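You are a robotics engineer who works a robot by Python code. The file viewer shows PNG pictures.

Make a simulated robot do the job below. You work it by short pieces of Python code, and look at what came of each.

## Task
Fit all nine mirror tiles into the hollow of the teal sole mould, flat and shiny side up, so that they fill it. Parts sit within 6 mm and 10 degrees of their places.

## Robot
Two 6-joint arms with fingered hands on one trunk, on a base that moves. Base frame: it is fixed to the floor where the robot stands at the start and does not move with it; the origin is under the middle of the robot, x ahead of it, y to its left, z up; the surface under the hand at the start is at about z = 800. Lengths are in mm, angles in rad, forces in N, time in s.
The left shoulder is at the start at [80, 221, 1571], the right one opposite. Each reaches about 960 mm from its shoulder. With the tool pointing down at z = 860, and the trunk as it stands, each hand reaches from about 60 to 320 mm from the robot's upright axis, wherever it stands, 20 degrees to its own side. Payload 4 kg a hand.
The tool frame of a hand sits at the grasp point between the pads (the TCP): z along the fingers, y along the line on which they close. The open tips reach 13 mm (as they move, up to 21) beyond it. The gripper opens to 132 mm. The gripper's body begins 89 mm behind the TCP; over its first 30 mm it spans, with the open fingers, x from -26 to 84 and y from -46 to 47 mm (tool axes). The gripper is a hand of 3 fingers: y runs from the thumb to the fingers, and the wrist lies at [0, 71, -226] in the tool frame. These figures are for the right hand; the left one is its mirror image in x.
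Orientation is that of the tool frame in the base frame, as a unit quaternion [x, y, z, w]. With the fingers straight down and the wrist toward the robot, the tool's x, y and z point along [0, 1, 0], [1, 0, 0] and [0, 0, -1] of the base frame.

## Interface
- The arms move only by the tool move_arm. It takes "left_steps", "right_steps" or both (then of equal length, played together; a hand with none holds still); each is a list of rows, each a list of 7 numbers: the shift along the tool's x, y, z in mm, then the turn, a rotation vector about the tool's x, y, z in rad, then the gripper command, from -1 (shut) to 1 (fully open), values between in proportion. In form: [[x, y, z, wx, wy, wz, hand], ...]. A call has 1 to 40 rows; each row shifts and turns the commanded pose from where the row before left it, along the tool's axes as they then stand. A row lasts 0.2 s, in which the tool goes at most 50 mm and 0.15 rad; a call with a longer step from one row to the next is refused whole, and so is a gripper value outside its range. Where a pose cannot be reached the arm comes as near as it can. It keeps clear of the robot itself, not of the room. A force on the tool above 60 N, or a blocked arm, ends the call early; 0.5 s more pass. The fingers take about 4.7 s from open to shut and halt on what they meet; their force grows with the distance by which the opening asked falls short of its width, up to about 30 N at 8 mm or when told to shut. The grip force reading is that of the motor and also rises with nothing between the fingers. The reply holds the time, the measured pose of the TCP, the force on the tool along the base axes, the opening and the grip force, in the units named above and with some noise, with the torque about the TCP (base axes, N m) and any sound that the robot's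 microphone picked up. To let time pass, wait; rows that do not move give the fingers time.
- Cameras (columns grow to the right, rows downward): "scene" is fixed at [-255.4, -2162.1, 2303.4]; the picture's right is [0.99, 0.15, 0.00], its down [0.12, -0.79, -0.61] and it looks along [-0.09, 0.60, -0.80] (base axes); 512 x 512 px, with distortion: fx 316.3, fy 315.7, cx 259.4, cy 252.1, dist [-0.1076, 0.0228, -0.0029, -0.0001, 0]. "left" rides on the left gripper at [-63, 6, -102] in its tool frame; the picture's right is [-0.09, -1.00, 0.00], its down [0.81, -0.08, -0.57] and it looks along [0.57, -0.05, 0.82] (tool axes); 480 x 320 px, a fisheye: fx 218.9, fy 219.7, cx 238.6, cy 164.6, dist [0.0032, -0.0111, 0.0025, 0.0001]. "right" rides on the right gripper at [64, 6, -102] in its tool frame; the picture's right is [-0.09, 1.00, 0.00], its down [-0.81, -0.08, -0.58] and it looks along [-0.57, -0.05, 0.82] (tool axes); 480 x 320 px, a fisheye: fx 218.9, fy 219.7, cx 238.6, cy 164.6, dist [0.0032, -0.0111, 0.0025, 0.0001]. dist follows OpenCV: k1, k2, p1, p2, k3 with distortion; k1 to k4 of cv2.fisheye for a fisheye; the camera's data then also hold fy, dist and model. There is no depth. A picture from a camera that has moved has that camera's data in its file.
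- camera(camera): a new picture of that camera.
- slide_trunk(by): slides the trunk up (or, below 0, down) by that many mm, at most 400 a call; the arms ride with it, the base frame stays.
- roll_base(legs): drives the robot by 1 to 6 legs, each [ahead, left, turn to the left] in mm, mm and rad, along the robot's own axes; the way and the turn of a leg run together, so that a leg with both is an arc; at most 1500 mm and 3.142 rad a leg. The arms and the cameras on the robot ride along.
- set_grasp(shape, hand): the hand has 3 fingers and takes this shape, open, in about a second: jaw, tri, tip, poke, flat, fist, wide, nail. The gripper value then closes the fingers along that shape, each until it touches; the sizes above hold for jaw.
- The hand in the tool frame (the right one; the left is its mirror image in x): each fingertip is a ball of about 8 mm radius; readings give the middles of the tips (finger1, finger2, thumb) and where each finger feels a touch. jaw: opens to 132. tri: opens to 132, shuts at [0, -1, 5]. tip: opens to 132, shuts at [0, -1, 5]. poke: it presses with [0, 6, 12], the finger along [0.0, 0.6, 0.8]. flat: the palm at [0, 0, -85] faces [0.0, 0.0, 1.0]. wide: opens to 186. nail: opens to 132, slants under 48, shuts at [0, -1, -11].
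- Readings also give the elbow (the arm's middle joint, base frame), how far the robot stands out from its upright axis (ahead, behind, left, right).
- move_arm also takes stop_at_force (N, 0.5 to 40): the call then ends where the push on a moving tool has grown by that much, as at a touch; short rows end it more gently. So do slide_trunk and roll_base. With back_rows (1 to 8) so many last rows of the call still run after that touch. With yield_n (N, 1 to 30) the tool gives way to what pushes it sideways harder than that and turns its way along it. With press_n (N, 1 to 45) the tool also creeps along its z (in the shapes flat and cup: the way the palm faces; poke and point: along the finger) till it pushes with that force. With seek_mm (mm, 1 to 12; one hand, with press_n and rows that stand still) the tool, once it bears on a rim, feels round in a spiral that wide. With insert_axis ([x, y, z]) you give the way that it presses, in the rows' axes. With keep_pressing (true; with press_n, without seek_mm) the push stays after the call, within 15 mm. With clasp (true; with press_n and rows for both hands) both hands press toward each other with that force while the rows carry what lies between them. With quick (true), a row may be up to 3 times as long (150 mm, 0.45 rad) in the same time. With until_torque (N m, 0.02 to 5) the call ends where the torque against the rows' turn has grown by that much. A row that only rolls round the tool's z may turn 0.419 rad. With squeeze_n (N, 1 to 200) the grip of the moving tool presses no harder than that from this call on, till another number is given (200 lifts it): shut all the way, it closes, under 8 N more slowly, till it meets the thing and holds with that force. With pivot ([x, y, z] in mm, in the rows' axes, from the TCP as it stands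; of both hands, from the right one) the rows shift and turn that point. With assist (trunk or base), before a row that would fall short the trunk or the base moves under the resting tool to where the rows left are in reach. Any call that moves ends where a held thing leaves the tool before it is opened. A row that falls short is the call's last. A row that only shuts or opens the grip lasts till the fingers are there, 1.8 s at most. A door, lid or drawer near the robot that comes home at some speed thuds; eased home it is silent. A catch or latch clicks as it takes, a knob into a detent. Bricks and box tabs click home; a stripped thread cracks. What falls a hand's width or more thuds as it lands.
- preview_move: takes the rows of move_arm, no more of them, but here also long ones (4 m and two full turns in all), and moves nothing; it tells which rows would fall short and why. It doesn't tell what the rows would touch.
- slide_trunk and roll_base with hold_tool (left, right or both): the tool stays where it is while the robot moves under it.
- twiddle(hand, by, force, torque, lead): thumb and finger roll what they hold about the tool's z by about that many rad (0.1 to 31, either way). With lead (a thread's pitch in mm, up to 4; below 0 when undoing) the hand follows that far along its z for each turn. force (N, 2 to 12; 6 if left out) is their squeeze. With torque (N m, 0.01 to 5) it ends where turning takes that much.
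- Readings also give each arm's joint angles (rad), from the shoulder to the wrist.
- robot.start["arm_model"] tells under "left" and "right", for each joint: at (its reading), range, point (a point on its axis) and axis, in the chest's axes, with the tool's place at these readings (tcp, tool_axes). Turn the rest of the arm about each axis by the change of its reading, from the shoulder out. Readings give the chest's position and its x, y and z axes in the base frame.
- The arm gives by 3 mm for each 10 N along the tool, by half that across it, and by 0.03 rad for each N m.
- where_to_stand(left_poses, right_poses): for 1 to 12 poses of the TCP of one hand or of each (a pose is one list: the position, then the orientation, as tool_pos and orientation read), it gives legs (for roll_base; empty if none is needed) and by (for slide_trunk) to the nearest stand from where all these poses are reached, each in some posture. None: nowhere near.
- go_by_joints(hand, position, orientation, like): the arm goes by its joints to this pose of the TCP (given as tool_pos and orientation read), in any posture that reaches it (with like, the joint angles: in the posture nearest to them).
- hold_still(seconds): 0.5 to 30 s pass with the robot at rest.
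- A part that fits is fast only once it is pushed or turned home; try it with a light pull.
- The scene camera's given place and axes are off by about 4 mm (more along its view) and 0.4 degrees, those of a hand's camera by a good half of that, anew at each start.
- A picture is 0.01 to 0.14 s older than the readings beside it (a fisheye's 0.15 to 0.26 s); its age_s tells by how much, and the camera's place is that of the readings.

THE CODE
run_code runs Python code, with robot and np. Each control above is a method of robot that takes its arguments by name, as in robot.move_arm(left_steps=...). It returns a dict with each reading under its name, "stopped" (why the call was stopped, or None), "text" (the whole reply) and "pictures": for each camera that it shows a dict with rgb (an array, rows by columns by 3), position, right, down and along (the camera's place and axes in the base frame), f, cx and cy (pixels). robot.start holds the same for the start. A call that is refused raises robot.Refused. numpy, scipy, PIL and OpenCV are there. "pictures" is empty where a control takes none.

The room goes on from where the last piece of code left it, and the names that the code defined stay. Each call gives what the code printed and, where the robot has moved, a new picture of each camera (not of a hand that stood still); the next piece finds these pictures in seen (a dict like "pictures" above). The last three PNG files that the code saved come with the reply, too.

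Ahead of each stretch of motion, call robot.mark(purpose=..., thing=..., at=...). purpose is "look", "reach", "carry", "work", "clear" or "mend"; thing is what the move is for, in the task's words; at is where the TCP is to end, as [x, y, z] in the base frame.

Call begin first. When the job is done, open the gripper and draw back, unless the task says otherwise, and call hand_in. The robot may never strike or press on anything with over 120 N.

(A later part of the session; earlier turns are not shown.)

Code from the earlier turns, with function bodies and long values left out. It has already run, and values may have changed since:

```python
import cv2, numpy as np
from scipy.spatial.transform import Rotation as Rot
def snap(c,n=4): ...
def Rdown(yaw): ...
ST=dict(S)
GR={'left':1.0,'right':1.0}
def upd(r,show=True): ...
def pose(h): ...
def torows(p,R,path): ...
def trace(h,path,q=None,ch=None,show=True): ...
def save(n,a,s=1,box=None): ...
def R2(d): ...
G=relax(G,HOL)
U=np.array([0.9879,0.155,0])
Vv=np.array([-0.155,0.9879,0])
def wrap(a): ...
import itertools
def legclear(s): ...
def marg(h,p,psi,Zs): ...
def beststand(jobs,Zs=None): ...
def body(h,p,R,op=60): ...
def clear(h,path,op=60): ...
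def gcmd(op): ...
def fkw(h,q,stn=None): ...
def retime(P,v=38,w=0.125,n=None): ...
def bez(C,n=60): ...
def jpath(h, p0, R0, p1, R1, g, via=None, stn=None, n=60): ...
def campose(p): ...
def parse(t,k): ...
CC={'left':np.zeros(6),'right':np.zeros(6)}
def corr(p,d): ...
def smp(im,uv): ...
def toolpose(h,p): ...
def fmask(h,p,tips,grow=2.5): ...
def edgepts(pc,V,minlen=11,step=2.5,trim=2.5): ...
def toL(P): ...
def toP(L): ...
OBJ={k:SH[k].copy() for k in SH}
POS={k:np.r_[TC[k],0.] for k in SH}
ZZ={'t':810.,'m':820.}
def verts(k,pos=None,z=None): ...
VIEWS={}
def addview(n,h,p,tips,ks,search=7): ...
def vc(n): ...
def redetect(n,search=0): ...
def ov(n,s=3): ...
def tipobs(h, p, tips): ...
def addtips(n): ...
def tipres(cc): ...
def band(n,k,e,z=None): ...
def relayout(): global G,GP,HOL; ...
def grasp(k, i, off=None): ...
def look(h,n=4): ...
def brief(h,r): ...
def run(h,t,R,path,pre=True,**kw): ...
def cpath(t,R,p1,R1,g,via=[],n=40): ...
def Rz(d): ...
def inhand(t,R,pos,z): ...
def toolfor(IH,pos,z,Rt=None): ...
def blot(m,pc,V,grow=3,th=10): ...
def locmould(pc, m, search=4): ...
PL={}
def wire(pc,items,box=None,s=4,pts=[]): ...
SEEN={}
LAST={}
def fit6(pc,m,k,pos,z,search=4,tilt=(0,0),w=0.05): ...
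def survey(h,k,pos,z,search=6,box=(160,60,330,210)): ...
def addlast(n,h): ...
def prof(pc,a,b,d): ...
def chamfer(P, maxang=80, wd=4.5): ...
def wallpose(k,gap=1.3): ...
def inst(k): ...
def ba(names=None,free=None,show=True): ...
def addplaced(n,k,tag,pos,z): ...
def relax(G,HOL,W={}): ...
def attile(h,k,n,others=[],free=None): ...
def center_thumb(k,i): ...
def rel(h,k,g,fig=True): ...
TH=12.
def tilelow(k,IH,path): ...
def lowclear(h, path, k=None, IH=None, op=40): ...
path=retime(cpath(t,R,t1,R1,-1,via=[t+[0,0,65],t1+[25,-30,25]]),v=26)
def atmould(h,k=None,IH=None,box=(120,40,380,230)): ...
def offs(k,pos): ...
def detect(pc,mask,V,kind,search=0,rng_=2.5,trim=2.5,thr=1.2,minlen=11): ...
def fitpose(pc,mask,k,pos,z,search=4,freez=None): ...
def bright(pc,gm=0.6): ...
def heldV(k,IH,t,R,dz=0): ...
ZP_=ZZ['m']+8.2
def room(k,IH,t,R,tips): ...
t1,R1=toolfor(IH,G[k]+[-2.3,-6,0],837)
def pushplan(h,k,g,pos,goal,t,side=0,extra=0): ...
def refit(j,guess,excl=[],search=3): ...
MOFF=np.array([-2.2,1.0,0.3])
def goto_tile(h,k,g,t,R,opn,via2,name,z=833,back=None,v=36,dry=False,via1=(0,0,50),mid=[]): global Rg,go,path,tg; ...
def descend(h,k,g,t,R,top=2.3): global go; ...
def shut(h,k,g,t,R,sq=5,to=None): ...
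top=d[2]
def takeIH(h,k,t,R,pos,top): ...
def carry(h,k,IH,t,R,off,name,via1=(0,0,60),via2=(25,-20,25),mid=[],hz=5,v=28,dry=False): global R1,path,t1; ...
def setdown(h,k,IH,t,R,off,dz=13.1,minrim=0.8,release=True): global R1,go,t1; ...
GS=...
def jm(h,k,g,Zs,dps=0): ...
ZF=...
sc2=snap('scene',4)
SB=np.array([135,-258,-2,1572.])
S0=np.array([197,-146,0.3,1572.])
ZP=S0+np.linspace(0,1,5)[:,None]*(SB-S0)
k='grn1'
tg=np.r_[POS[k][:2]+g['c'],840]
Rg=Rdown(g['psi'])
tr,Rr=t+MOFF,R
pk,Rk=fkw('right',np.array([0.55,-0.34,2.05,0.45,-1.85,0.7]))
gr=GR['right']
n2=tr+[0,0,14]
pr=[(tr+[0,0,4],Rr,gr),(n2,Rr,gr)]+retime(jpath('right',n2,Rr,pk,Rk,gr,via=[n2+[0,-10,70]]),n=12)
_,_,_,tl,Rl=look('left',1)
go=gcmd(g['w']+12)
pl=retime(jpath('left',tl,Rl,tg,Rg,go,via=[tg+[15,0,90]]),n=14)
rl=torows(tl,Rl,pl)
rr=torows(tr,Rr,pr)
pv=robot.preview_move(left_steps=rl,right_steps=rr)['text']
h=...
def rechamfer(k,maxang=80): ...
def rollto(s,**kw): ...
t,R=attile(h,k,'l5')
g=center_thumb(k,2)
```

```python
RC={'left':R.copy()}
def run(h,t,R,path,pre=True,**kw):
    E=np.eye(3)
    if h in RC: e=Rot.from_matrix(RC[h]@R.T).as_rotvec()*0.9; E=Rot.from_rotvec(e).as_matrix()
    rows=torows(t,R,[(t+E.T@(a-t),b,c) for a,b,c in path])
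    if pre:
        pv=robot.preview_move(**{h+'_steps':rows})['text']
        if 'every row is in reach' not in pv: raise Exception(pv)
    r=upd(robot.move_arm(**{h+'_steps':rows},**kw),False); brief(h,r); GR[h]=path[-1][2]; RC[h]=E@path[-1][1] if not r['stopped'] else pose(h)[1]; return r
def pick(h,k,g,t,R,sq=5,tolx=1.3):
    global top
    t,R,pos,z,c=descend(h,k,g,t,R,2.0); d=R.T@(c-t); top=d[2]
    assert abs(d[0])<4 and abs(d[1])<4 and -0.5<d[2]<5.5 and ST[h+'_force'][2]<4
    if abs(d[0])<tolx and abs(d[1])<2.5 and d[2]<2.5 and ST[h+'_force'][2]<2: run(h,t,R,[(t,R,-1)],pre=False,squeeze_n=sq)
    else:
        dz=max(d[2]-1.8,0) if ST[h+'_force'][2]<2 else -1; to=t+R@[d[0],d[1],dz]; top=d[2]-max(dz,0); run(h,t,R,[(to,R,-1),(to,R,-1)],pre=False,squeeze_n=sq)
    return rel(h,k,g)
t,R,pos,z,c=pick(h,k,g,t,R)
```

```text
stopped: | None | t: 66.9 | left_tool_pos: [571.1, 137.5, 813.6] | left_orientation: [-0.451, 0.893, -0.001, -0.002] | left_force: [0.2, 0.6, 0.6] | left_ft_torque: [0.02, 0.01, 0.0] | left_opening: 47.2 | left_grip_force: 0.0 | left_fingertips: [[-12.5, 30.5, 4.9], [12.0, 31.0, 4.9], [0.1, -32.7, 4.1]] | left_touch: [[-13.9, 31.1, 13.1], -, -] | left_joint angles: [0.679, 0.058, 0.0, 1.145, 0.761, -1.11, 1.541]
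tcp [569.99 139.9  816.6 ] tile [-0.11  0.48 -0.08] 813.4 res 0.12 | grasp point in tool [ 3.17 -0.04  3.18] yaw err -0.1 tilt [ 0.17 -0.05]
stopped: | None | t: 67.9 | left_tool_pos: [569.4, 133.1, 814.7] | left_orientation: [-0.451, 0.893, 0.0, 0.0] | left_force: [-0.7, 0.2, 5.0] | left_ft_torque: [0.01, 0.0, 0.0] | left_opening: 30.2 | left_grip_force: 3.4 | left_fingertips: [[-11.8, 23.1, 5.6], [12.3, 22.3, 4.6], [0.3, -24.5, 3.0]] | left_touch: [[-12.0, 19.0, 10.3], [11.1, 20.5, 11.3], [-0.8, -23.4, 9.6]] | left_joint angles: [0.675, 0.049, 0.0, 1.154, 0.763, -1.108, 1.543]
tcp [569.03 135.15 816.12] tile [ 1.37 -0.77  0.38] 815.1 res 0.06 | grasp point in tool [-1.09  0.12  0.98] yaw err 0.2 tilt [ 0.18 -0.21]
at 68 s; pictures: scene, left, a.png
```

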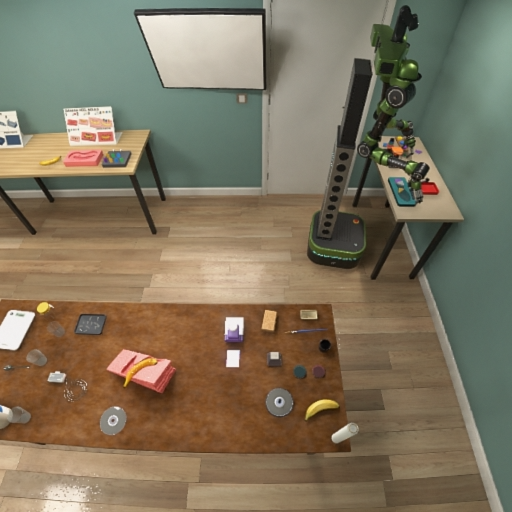

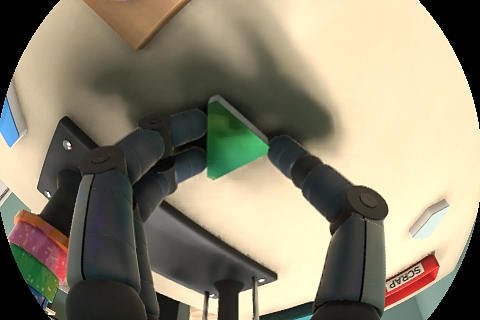

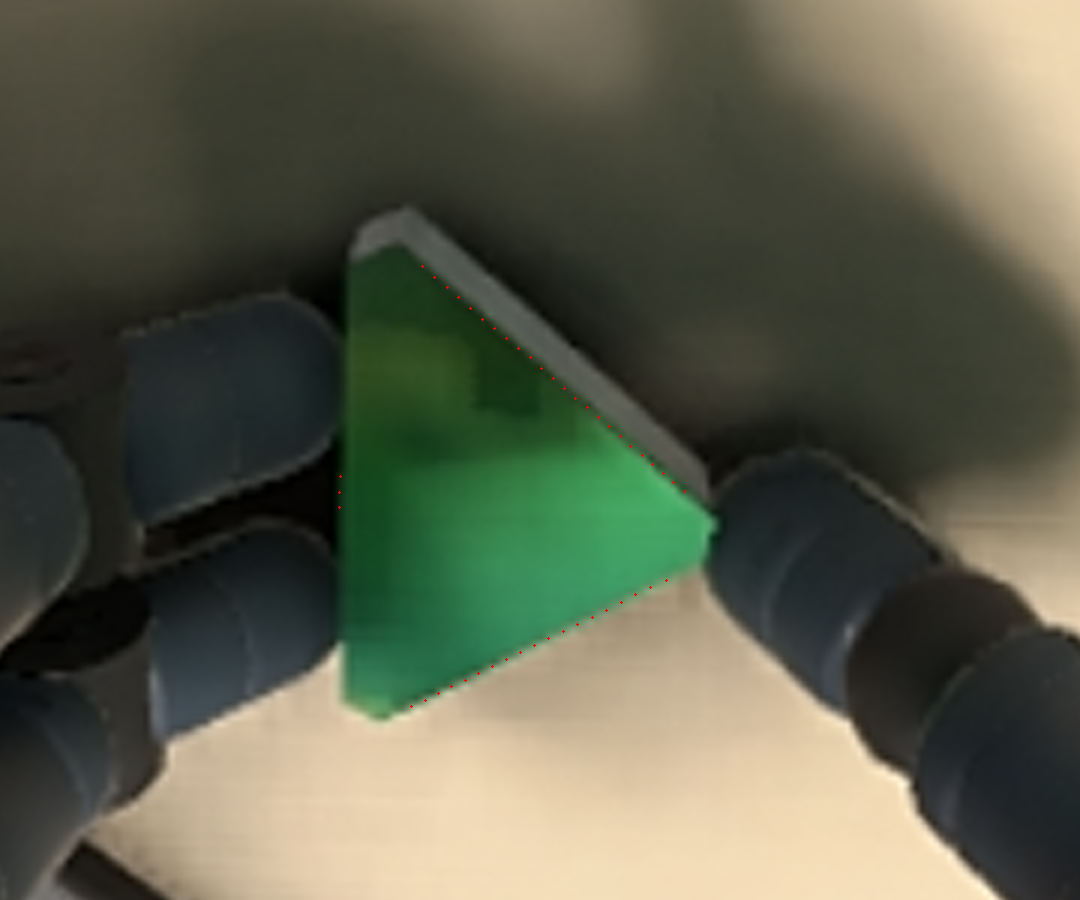

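```python
def carry(h,k,IH,t,R,off,name,via1=(0,0,60),via2=(25,-20,25),mid=[],hz=5,v=30,dry=False,pressed=0,Rt=None):
    global path,t1,R1
    t1,R1=toolfor(IH,G[k]+off,840,Rt); t1[2]=ZZ['m']+13.2+hz; t1=t1+MOFF; n1=t+[0,0,1.5]; n2=t+[0,0,9]
    path=[(n1,R,-1),(n2,R,-1)]+retime(jpath(h,n2,R,t1,R1,-1,via=[n2+via1,*mid,t1+via2]),v=v,w=0.135)
    Q=trace(h,path,show=False); cl=clear(h,path,40); print(len(path),'margin',Q[:,-1].min(),'err',Q[:,-2].max(),'min elbow',Q[:,2].min(),'end q',Q[-1,:6],cl,lowclear(h,path,k,IH,ST[h+'_opening']+3)); print(room(k,IH,t1-MOFF,R1,ST[h+'_fingertips']))
    if dry: print(tilelow(k,IH,path)); return
    assert min([99,*cl.values()])>10
    robot.mark(purpose='carry',thing=name,at=(t1-[0,0,hz]).tolist()); return run(h,t-[0,0,pressed],R,path)
relayout(); IH=takeIH(h,k,t,R,pos,2.6)
carry(h,k,IH,t,R,[2,-5,0],'green triangular mirror tile',via1=(25,0,50),mid=[(650,-120,860)],via2=(30,0,25),hz=15,dry=True,pressed=1.5)
```

```text
gap [0.95 1.13] rms 0.26272940422520985
35 margin 0.18391612155261772 err 0.02995497052435786 min elbow 0.9324904925733739 end q [-0.89  0.31  0.93 -0.44 -1.79 -0.67] {'stack': 54, 'shoe': 31, 'bar': 30, 'post': 30, 'toe': 48, 'sign': 66, 'rack': 44, 'tray': 45} [2, 10, 12, 17, 21, 24, 27, 30, 32, 34, 35, 36, 38, 38, 39, 40, 41, 41, 42, 42, 43, 43, 44, 44, 44, 21, 21, 21, 21, 20, 20, 19, 17, 7, 6]
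{'rim': 2.0, 'yel': (3.1, 0.2), 'balls_to_rim': array([37., 16., -1.])}
[[ 569.  569.  571.  574.  577.  581.  584.  587.  590.  593.  595.  597.  598.  598.  599.  598.  597.  595.  592.  589.  585.  581.  576.  570.  564.  557.  550.  543.  536.  529.  522.  515.
   509.  504.  501.]
 [ 135.  135.  135.  132.  127.  120.  111.   99.   86.   72.   56.   38.   20.    1.  -20.  -40.  -62.  -83. -105. -127. -148. -170. -190. -211. -230. -248. -266. -282. -296. -308. -319. -327.
  -333. -336. -337.]
 [ 818.  825.  828.  833.  838.  842.  846.  849.  852.  854.  856.  858.  860.  861.  862.  864.  864.  865.  866.  866.  867.  867.  867.  867.  867.  867.  866.  866.  865.  864.  862.  861.
   858.  855.  854.]
 [ 803.  811.  813.  818.  822.  825.  829.  831.  834.  836.  837.  839.  840.  841.  842.  843.  844.  845.  845.  846.  846.  847.  847.  847.  847.  847.  847.  847.  847.  846.  845.  844.
   842.  840.  839.]
 [   0.    0.    1.    4.    6.    9.   11.   13.   15.   17.   19.   20.   21.   22.   23.   24.   24.   25.   25.   25.   24.   24.   23.   22.   21.   20.   18.   16.   14.   12.   10.    7.
     4.    1.    0.]]
at 68 s; pictures: none, as the robot has not moved
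```

```python
r=carry(h,k,IH,t,R,[2,-5,0],'green triangular mirror tile',via1=(25,0,50),mid=[(650,-120,862)],via2=(30,0,25),hz=15,pressed=1.5)
if not r['stopped']: t,R,IH1=atmould(h,k,IH,None); print(room(k,IH1,t,R,ST[h+'_fingertips']),t1-MOFF); save('a.png',wire(LAST['pc'],[(verts('hol'),(255,255,0)),(heldV(k,IH,t,R),(255,0,0))],None,3,list(LAST['ob'].values())))
```

```text
35 margin 0.18346085610721596 err 0.02995497052435786 min elbow 0.9324904938357513 end q [-0.89  0.31  0.93 -0.44 -1.79 -0.67] {'stack': 54, 'shoe': 31, 'bar': 30, 'post': 30, 'toe': 49, 'sign': 66, 'rack': 44, 'tray': 45} [2, 10, 12, 17, 21, 25, 27, 30, 32, 34, 36, 37, 38, 39, 40, 41, 41, 42, 43, 43, 44, 44, 44, 45, 45, 21, 21, 21, 21, 21, 20, 19, 17, 7, 6]
{'rim': 2.0, 'yel': (3.1, 0.2), 'balls_to_rim': array([37., 16., -1.])}
stopped: | None | t: 75.6 | left_tool_pos: [499.7, -337.4, 853.5] | left_orientation: [1.0, -0.027, 0.0, -0.006] | left_force: [-0.9, 0.6, 0.3] | left_ft_torque: [-0.01, 0.03, -0.01] | left_opening: 31.0 | left_grip_force: 5.1 | left_fingertips: [[-11.8, 23.1, 5.6], [12.3, 22.3, 4.6], [-0.3, -24.5, 3.7]] | left_touch: [[-12.1, 16.8, 5.1], [11.2, 16.1, 5.4], [0.1, -16.8, 4.0]] | left_joint angles: [-0.904, 0.304, 0.0, 0.937, -0.438, -1.803, -0.663]
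mould fix [-2.84  0.28  0.99 -0.27  0.13  0.19] res 0.18 337
tcp [ 499.93 -340.06  852.69] tilt [ 0.23 -0.92]
slip [ 0.32 -0.13 -0.98] res 0.17 free-z 1.5 | tile - goal [-1.28 -7.37 -1.26] bottom over rim 13.0
  pur1 off goal [-1.21 -1.44  0.98] moved [ 0.09 -0.4   0.18] res 0.20 n 64 [0 1 2 4 5]
  sil1 off goal [1.78 1.38 0.39] moved [0.85 0.11 1.07] res 0.40 n 72 [1 4 6]
  yel off goal [ 1.35 -1.7  -0.78] moved [-0.07 -0.13 -0.09] res 0.17 n 84 [1 2 4]
{'rim': 5.6, 'yel': (2.4, -4.4), 'balls_to_rim': array([36., 20.,  3.])} [ 503.46 -337.68  853.32]
at 76 s; pictures: scene, left, a.png
```

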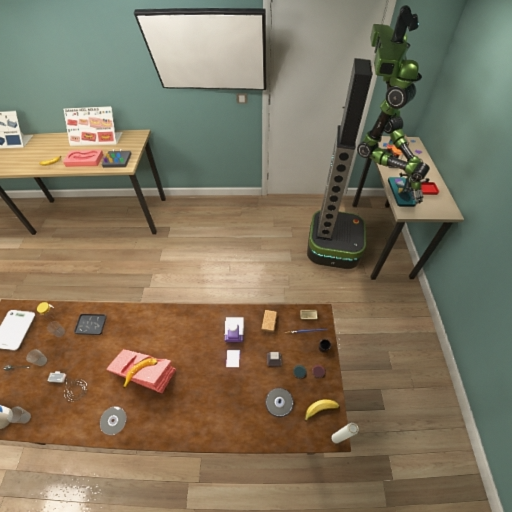

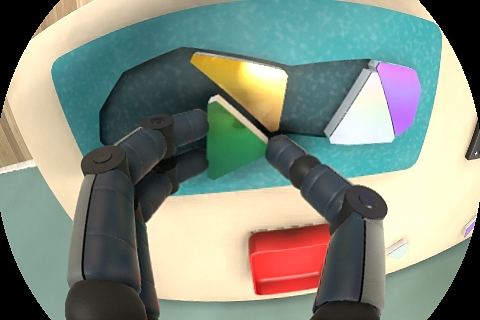

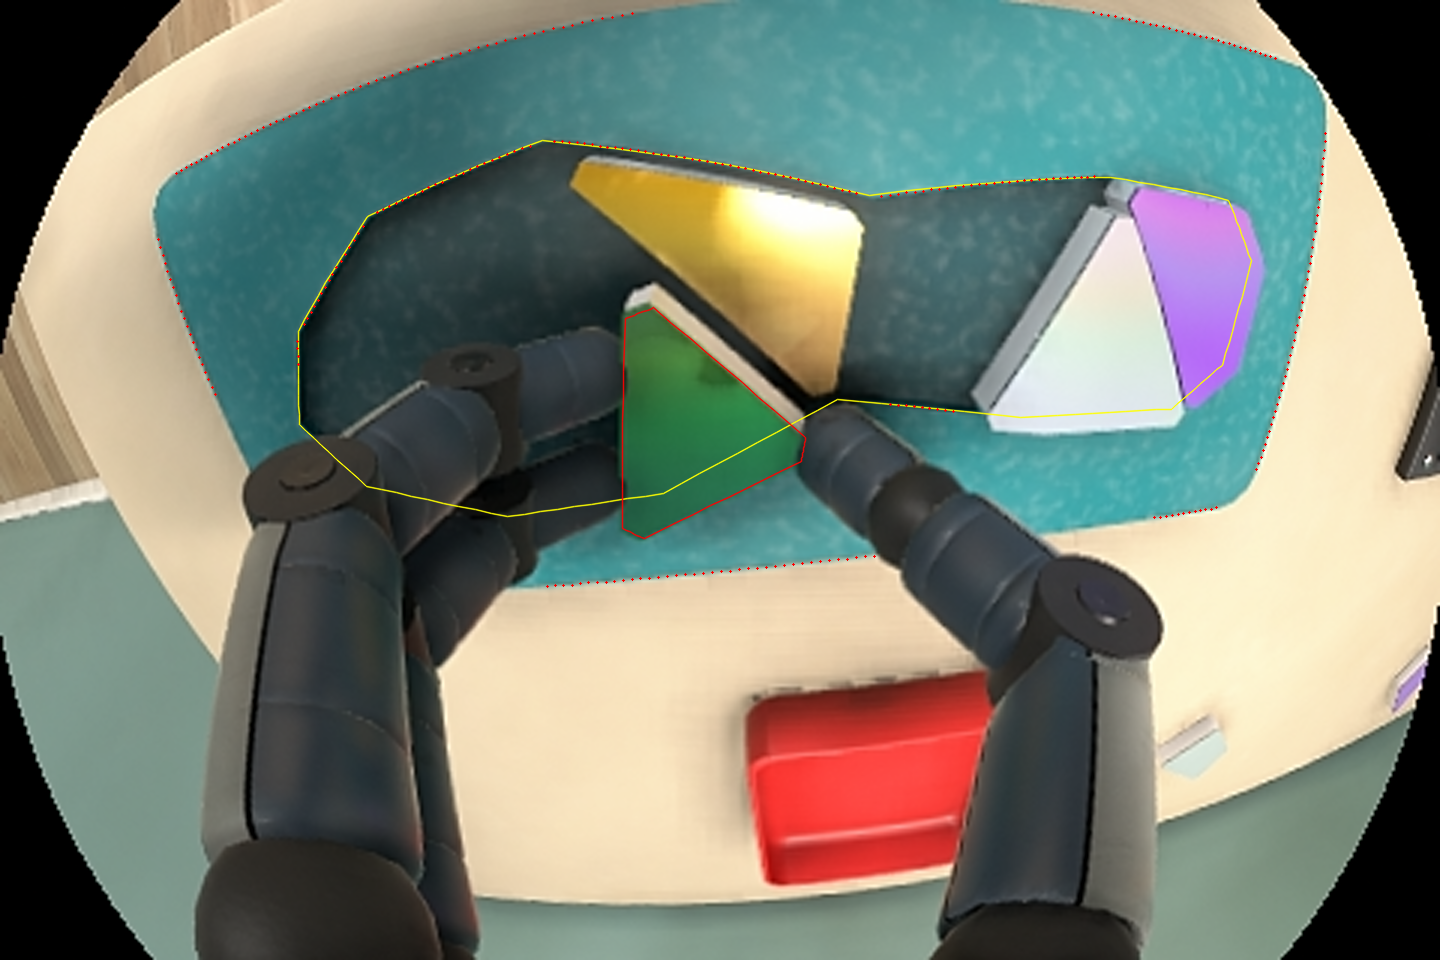

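```python
LOOSE=np.array([5,5,5,1,1,1.])
def addmould(n,tags):
    addlast(n,h); v=VIEWS[n]; v['sig']=LOOSE; pc=LAST['pc']; v['d']=np.r_[campose(v['p'])[1].T@(pc['position']-v['p']['position']),Rot.from_matrix(campose(v['p'])[1].T@campose(pc)[1]).as_rotvec(degrees=True)]-CC[h]
    m3=LAST['m'].copy()
    if LAST.get('cur') is not None: blot(m3,pc,verts(k,*LAST['cur']),3,TH)
    for tag in tags:
        j=tag.split('@')[0]; o=detect(pc,m3,verts(j,SEEN[j],ZP_),j,trim=4)
        if o: v['obs'][tag]=o; POS.setdefault(tag,SEEN[j].copy())
addmould('l6',['pur1@d','yel@a']); ba(free=['hol','out'],show=1); relayout()
t,R,IH1=atmould(h,k,IH); IH=IH1
t,R=setdown(h,k,IH,t,R,[2.3,-5.5,0],dz=14.0)
```

```text
CC {'left': array([ 0.72,  0.82,  4.55, -0.11, -0.01, -0.03]), 'right': array([ 1.2 ,  0.52, -5.06, -0.1 ,  0.33, -0.  ])}
z [812.7  825.12 833.56] [0.44 0.45 0.46]
l6 [-3.49  0.4   0.9  -0.22  0.24  0.23] {'hol': 0.07, 'out': 0.1, 'pur1@d': 0.23, 'yel@a': 0.2}
gap [0.98 1.09] rms 0.25996814339875834
mould fix [-3.1   0.48  0.88 -0.2   0.16  0.19] res 0.02 338
tcp [ 499.91 -340.28  852.8 ] tilt [ 0.16 -0.93]
slip [ 0.32 -0.15 -1.  ] res 0.13 free-z 1.4 | tile - goal [-1.33 -7.57 -1.2 ] bottom over rim 13.1
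  pur1 off goal [-1.16 -1.56  0.9 ] moved [ 0.06 -0.46  0.2 ] res 0.19 n 64 [0 1 2 4 5]
  sil1 off goal [1.73 1.2  0.24] moved [0.78 0.01 1.03] res 0.41 n 72 [1 4 6]
  yel off goal [ 1.28 -1.97 -0.68] moved [-0.09 -0.35 -0.07] res 0.18 n 84 [1 2 4]
plan {'rim': 2.0, 'yel': (3.8, -0.9), 'balls_to_rim': array([37., 16., -0.])}
Traceback (most recent call last):
  File "code62", line 12, in <module>
    t,R=setdown(h,k,IH,t,R,[2.3,-5.5,0],dz=14.0)
        ~~~~~~~^^^^^^^^^^^^^^^^^^^^^^^^^^^^^^^^^
  File "code55", line 5, in setdown
    assert all(min(v)>0.3 for j,v in rm.items() if j in PL)
           ~~~^^^^^^^^^^^^^^^^^^^^^^^^^^^^^^^^^^^^^^^^^^^^^
AssertionError
at 76 s; pictures: a.png
```

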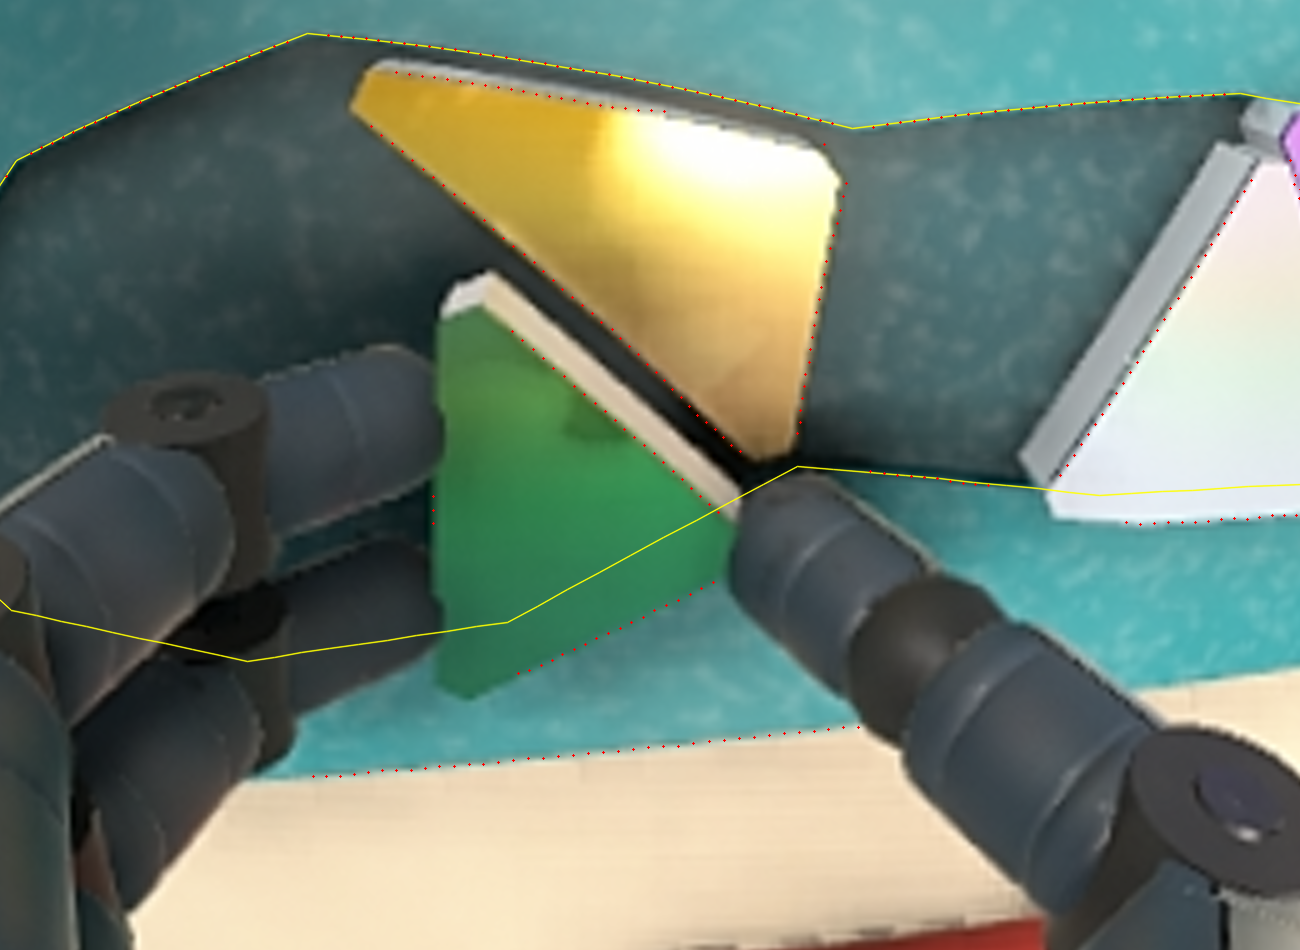

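```python
PL['yel']=(PL['yel']+SEEN['yel'])/2
t,R=setdown(h,k,IH,t,R,[3.9,-8.2,0],dz=14.0)
```

```text
plan {'rim': 1.7, 'yel': (6.6, -0.4), 'balls_to_rim': array([38., 15., -0.])}
Traceback (most recent call last):
  File "code63", line 3, in <module>
    t,R=setdown(h,k,IH,t,R,[3.9,-8.2,0],dz=14.0)
        ~~~~~~~^^^^^^^^^^^^^^^^^^^^^^^^^^^^^^^^^
  File "code55", line 5, in setdown
    assert all(min(v)>0.3 for j,v in rm.items() if j in PL)
           ~~~^^^^^^^^^^^^^^^^^^^^^^^^^^^^^^^^^^^^^^^^^^^^^
AssertionError
at 76 s; pictures: none, as the robot has not moved
```

```python
def setdown(h,k,IH,t,R,off,dz=13.1,minrim=0.8,release=True,lim=0.3,extra=8):
    global t1,R1,go
    t1,R1=toolfor(IH,G[k]+off,837); t1[2]=ZZ['m']+dz; rm=room(k,IH,t1,R1,ST[h+'_fingertips']); print('plan',rm)
    assert all(min(v)>lim for j,v in rm.items() if j in PL)
    dzz=t[2]-t1[2]; run(h,t,R,[(t1+[0,0,dzz*s],R1,-1) for s in ((0.8,0.45,0.13,0) if dzz>8 else (0.55,0))],pre=False)
    t,R,_=atmould(h,k,IH); rm=room(k,IH,t,R,ST[h+'_fingertips']); print('now',rm,t-t1)
    if release and rm['rim']>minrim and ST[h+'_force'][2]<3.5 and t[2]<t1[2]+2:
        go=gcmd(g['w']+extra); run(h,t,R,[(t,R,go)],pre=False)
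        t,R,pos,z=survey(h,k,LAST['cur'][0],ZP_,3); PL[k]=refit(k,pos)
    return t,R
t,R=setdown(h,k,IH,t,R,[3.0,-6.8,0],dz=14.0,lim=-1)
```

```text
plan {'rim': 2.1, 'yel': (5.0, -0.7), 'balls_to_rim': array([37., 15., -0.])}
stopped: | None | t: 76.7 | left_tool_pos: [504.9, -337.1, 837.2] | left_orientation: [1.0, -0.015, 0.001, 0.0] | left_force: [-0.4, -0.1, -0.9] | left_ft_torque: [0.0, 0.03, -0.01] | left_opening: 31.0 | left_grip_force: 4.9 | left_fingertips: [[-11.8, 23.1, 5.6], [12.3, 22.3, 4.6], [-0.3, -24.5, 3.7]] | left_touch: [[-12.1, 17.5, 5.1], [11.0, 16.4, 4.9], [0.4, -17.0, 4.4]] | left_joint angles: [-0.89, 0.335, 0.0, 0.846, -0.422, -1.74, -0.63]
mould fix [-2.19  0.3  -0.42 -0.15 -0.02  0.39] res 0.17 319
tcp [ 504.31 -339.88  839.78] tilt [ 0.22 -0.2 ]
slip [-0.    0.14  0.49] res 0.04 free-z 1.9 | tile - goal [ 3.16 -7.13  0.3 ] bottom over rim 0.1
  pur1 off goal [-1.12 -1.65  0.85] moved [ 0.1  -0.55  0.15] res 0.19 n 69 [0 1 2 4 5]
  sil1 off goal [1.62 1.1  0.28] moved [ 0.68 -0.09  1.07] res 0.46 n 77 [1 4 6]
  yel off goal [ 1.34 -2.02 -0.77] moved [ 0.   -0.23 -0.12] res 0.19 n 90 [1 2 4]
now {'rim': 2.2, 'yel': (5.4, -0.6), 'balls_to_rim': array([38., 15., -0.])} [ 0.15 -0.42  0.66]
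stopped: | None | t: 77.6 | left_tool_pos: [505.0, -337.0, 837.3] | left_orientation: [1.0, -0.015, 0.001, 0.0] | left_force: [0.1, 0.0, 0.5] | left_mean force: [-0.14, 0.03, 0.32] | left_ft_torque: [0.03, -0.01, 0.0] | left_opening: 38.9 | left_grip_force: 0.0 | left_fingertips: [[-11.9, 27.0, 4.9], [11.7, 27.1, 5.8], [0.1, -28.5, 4.1]] | left_joint angles: [-0.888, 0.335, 0.0, 0.846, -0.422, -1.74, -0.63]
mould fix [-2.53  0.1   0.68 -0.2  -0.03  0.36] res 0.15 318
tcp [ 505.02 -340.12  838.94] [ 504.03 -337.62  839.21]
6dof [ 510.61 -341.09  833.6   124.58    0.88   -1.45] off [ 3.66 -7.23] 0.7 0.14 corner z [833.7 833.9 833.8 833.7 832.7 832.7]
flat [ 510.35 -341.02  124.31] 834.1 off [ 3.4  -7.16] 0.4 0.15 to rim [ -5.1  -1.8  -2.1  -6.1 -27.  -29.7]
grn1 off [ 3.76 -7.21  0.39] res 0.19 [1 3 5] 6dof z,tilt [833.66   0.62  -1.23] rim 1.5
at 78 s; pictures: scene, left, a.png
```

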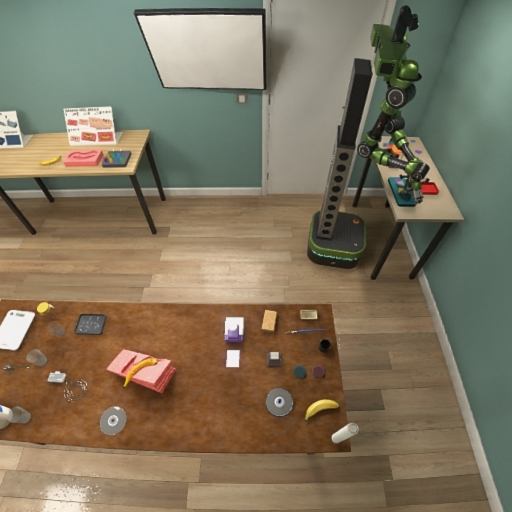

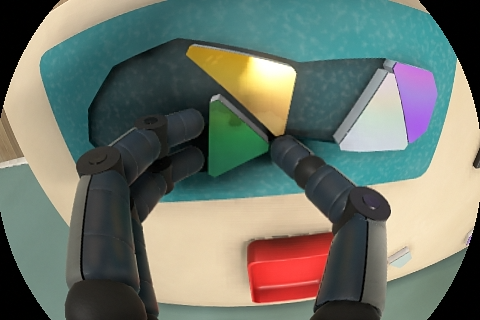

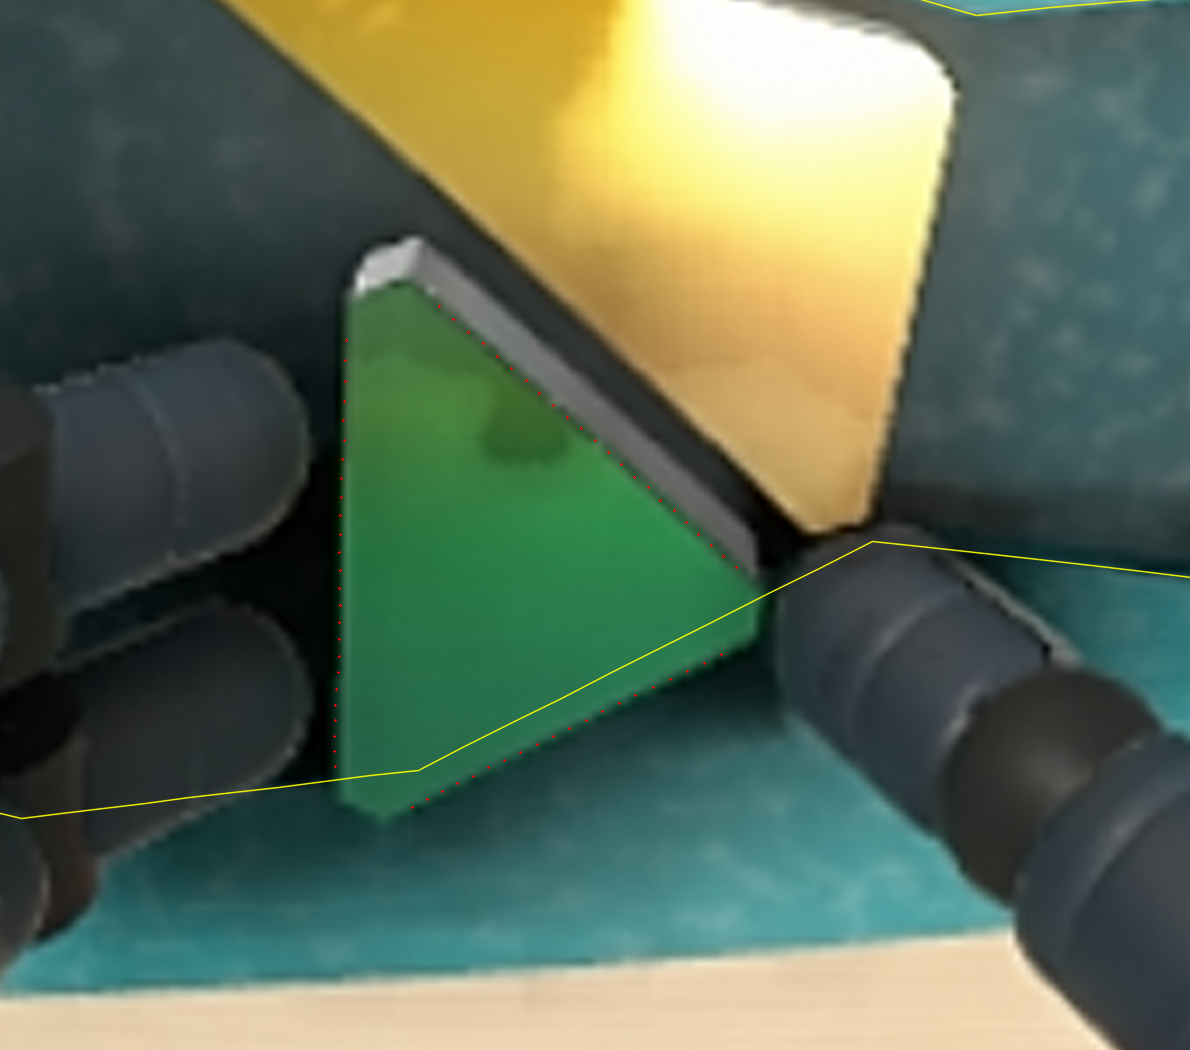

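```python
pos=PL.pop(k); a,b,Rg,yv=pushplan(h,k,g,pos,G[k]+[-0.4,-0.7,0],t,0,0)
robot.mark(purpose='work',thing='green triangular mirror tile',at=b.tolist())
run(h,t,R,[(a,Rg,go)]+[(a+(b-a)*s,Rg,go) for s in (0.4,0.75,1)],pre=False)
t,R,pos,z=survey(h,k,G[k],ZP_,4,(160,30,330,200)); print(b); PL[k]=refit(k,pos); PL['yel']=refit('yel',PL['yel'])
```

```text
gap -3.398706736205952 end -9.858840502445958 side -4.4575593577100685
stopped: | None | t: 79.1 | left_tool_pos: [501.5, -328.6, 838.3] | left_orientation: [1.0, -0.019, 0.001, 0.005] | left_force: [0.3, -0.9, 0.4] | left_ft_torque: [-0.01, 0.01, -0.02] | left_opening: 39.8 | left_grip_force: 0.0 | left_fingertips: [[-12.8, 28.0, 4.8], [12.4, 28.0, 5.9], [0.1, -28.5, 4.1]] | left_touch: [-, -, [1.7, -31.4, 13.9]] | left_joint angles: [-0.881, 0.291, 0.0, 0.911, -0.429, -1.749, -0.653]
mould fix [-3.23  0.02  1.32 -0.27 -0.1   0.38] res 0.16 320
tcp [ 501.93 -330.62  838.75] [ 500.49 -327.3   839.49]
6dof [ 509.29 -336.08  833.48  125.07    2.34   -2.53] off [ 2.34 -2.23] 1.2 0.0 corner z [833.5 833.8 834.1 833.9 831.7 831.6]
flat [ 508.97 -335.9   124.21] 834.2 off [ 2.03 -2.04] 0.3 0.17 to rim [ -5.2  -0.7  -0.3  -4.3 -24.9 -27.6]
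[ 501.02 -330.07  838.94]
grn1 off [ 2.48 -2.01  0.26] res 0.19 [1 3 5] 6dof z,tilt [833.55   1.98  -2.26] rim -0.1
yel off [ 1.11 -2.02 -0.18] res 0.21 [1 2 4] 6dof z,tilt [833.9   -1.09   2.81] rim 2.4
at 79 s; pictures: scene, left, a.png
```

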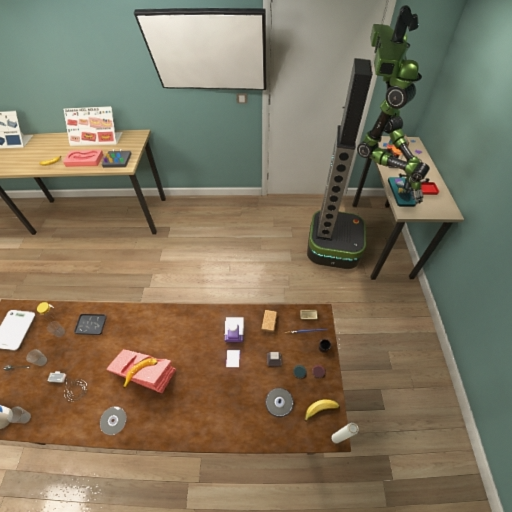

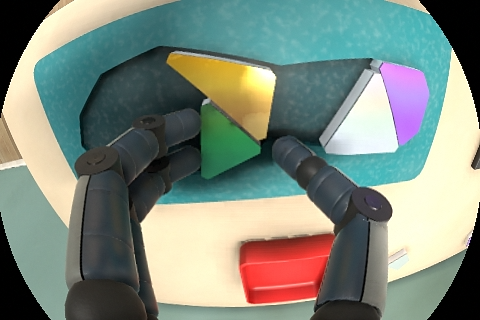

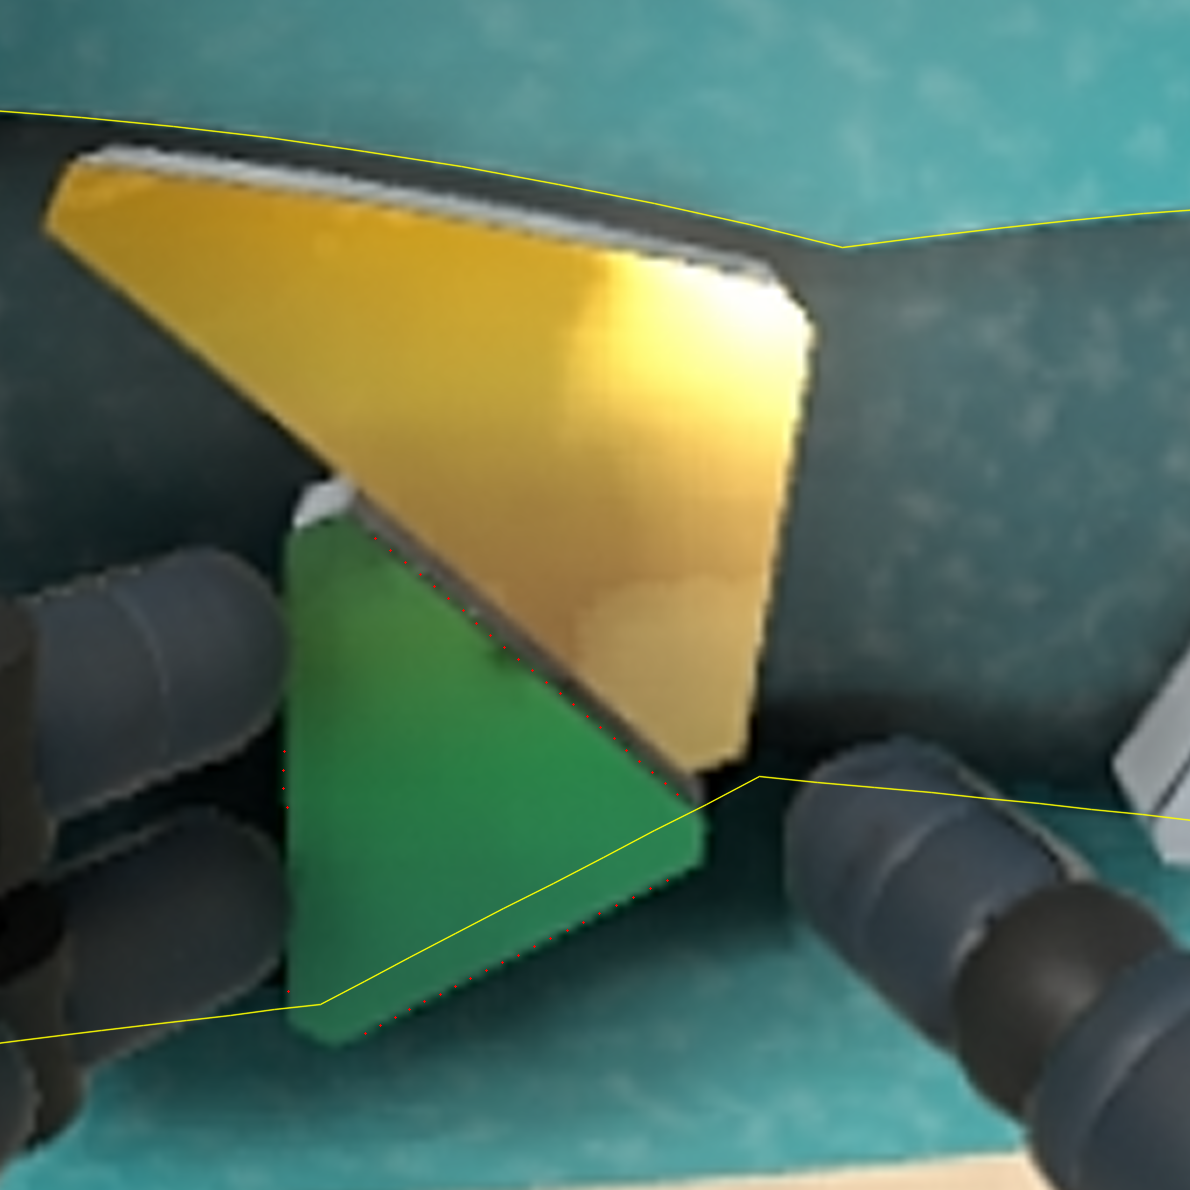

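```python
PL.pop(k); b=t+[-1.6,2.4,0.4]
run(h,t,R,[((t+b)/2,R,go),(b,R,go)],pre=False)
t,R,pos,z=survey(h,k,G[k],ZP_,4,(160,30,330,200)); PL[k]=refit(k,pos); PL['yel']=refit('yel',PL['yel'])
for kk in ('blu2','blu1','grn2','pur2','sil2'):
    P=OBJ[kk]; ln=np.linalg.norm(np.roll(P,-1,0)-P,axis=1); a=toL(P)[ln>11,0]; print(kk,180-np.degrees(wrap(a-np.roll(a,1)))); rechamfer(kk,100)
relayout()
k='blu2'; g=center_thumb(k,0); print(g)
goto_tile(h,k,g,t+MOFF,R,43,[-75,10,170],'big blue mirror tile',z=838,via1=(-30,20,90),mid=[(330,0,1020)],v=42,dry=True); print(np.array([a[0] for a in path]).round().T)
```

```text
stopped: | None | t: 79.8 | left_tool_pos: [500.1, -325.5, 838.1] | left_orientation: [1.0, -0.019, 0.001, 0.005] | left_force: [0.4, -1.1, 0.8] | left_ft_torque: [-0.07, 0.0, -0.01] | left_opening: 40.4 | left_grip_force: 0.2 | left_fingertips: [[-12.8, 28.0, 4.8], [12.4, 28.0, 5.9], [-0.3, -28.8, 4.4]] | left_joint angles: [-0.88, 0.278, 0.0, 0.934, -0.429, -1.754, -0.656]
mould fix [-4.76  0.08  1.69 -0.27 -0.    0.44] res 0.15 329
tcp [ 500.19 -328.65  838.94] [ 498.42 -324.01  839.94]
6dof [ 508.01 -333.79  833.43  124.56    0.91   -1.53] off [1.07 0.07] 0.6 0.02 corner z [833.6 833.7 833.6 833.5 832.5 832.4]
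flat [ 507.76 -333.67  124.21] 833.9 off [0.81 0.18] 0.3 0.12 to rim [ -4.9  -0.4  -0.1  -4.  -23.4 -26. ]
grn1 off [1.07 0.18 0.34] res 0.17 [1 3 5] 6dof z,tilt [833.39   1.17  -1.63] rim -0.2
yel off [ 0.8  -1.79  0.16] res 0.19 [1 2 4] 6dof z,tilt [833.36  -1.56  -1.09] rim 2.0
blu2 [ 91.54 109.12  52.96 106.38]
blu1 [ 93.66  62.16 140.84  63.33]
grn2 [ 61.41 149.63  64.36  84.6 ]
pur2 [ 93.54 103.94  56.68 105.84]
sil2 [ 90.97  75.62  72.45 120.96]
gap [0.96 1.1 ] rms 0.3318028194199205
{'psi': np.float64(95.77768420864759), 'c': array([ 4.51, -0.08]), 'w': np.float64(48.35), 'ang': array([-0.  , -0.  , -0.18])}
28 margin -0.24598191814703307 err 0.0916239497431841 end q [ 1.11  0.21  1.02  0.38 -1.82  0.57] {'stack': 15, 'shoe': 12, 'bar': 33, 'post': 74, 'toe': 45} [-4, 6, 13, 28, 40, 52, 64, 81, 92, 102, 137, 144, 150, 154, 157, 159, 159, 156, 152, 146, 138, 128, 115, 99, 81, 60, 36, 23]
[[ 498.  498.  495.  489.  480.  471.  461.  450.  440.  429.  419.  410.  401.  393.  386.  381.  377.  374.  373.  374.  376.  379.  384.  391.  399.  409.  420.  426.]
 [-328. -328. -325. -317. -303. -286. -264. -239. -212. -182. -150. -117.  -83.  -48.  -13.   22.   55.   88.  119.  148.  175.  199.  220.  237.  250.  259.  262.  262.]
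 [ 843.  853.  860.  875.  888.  902.  914.  926.  936.  946.  955.  962.  968.  973.  976.  977.  977.  975.  971.  964.  956.  945.  932.  916.  897.  876.  851.  838.]]
at 80 s; pictures: scene, left, a.png
```

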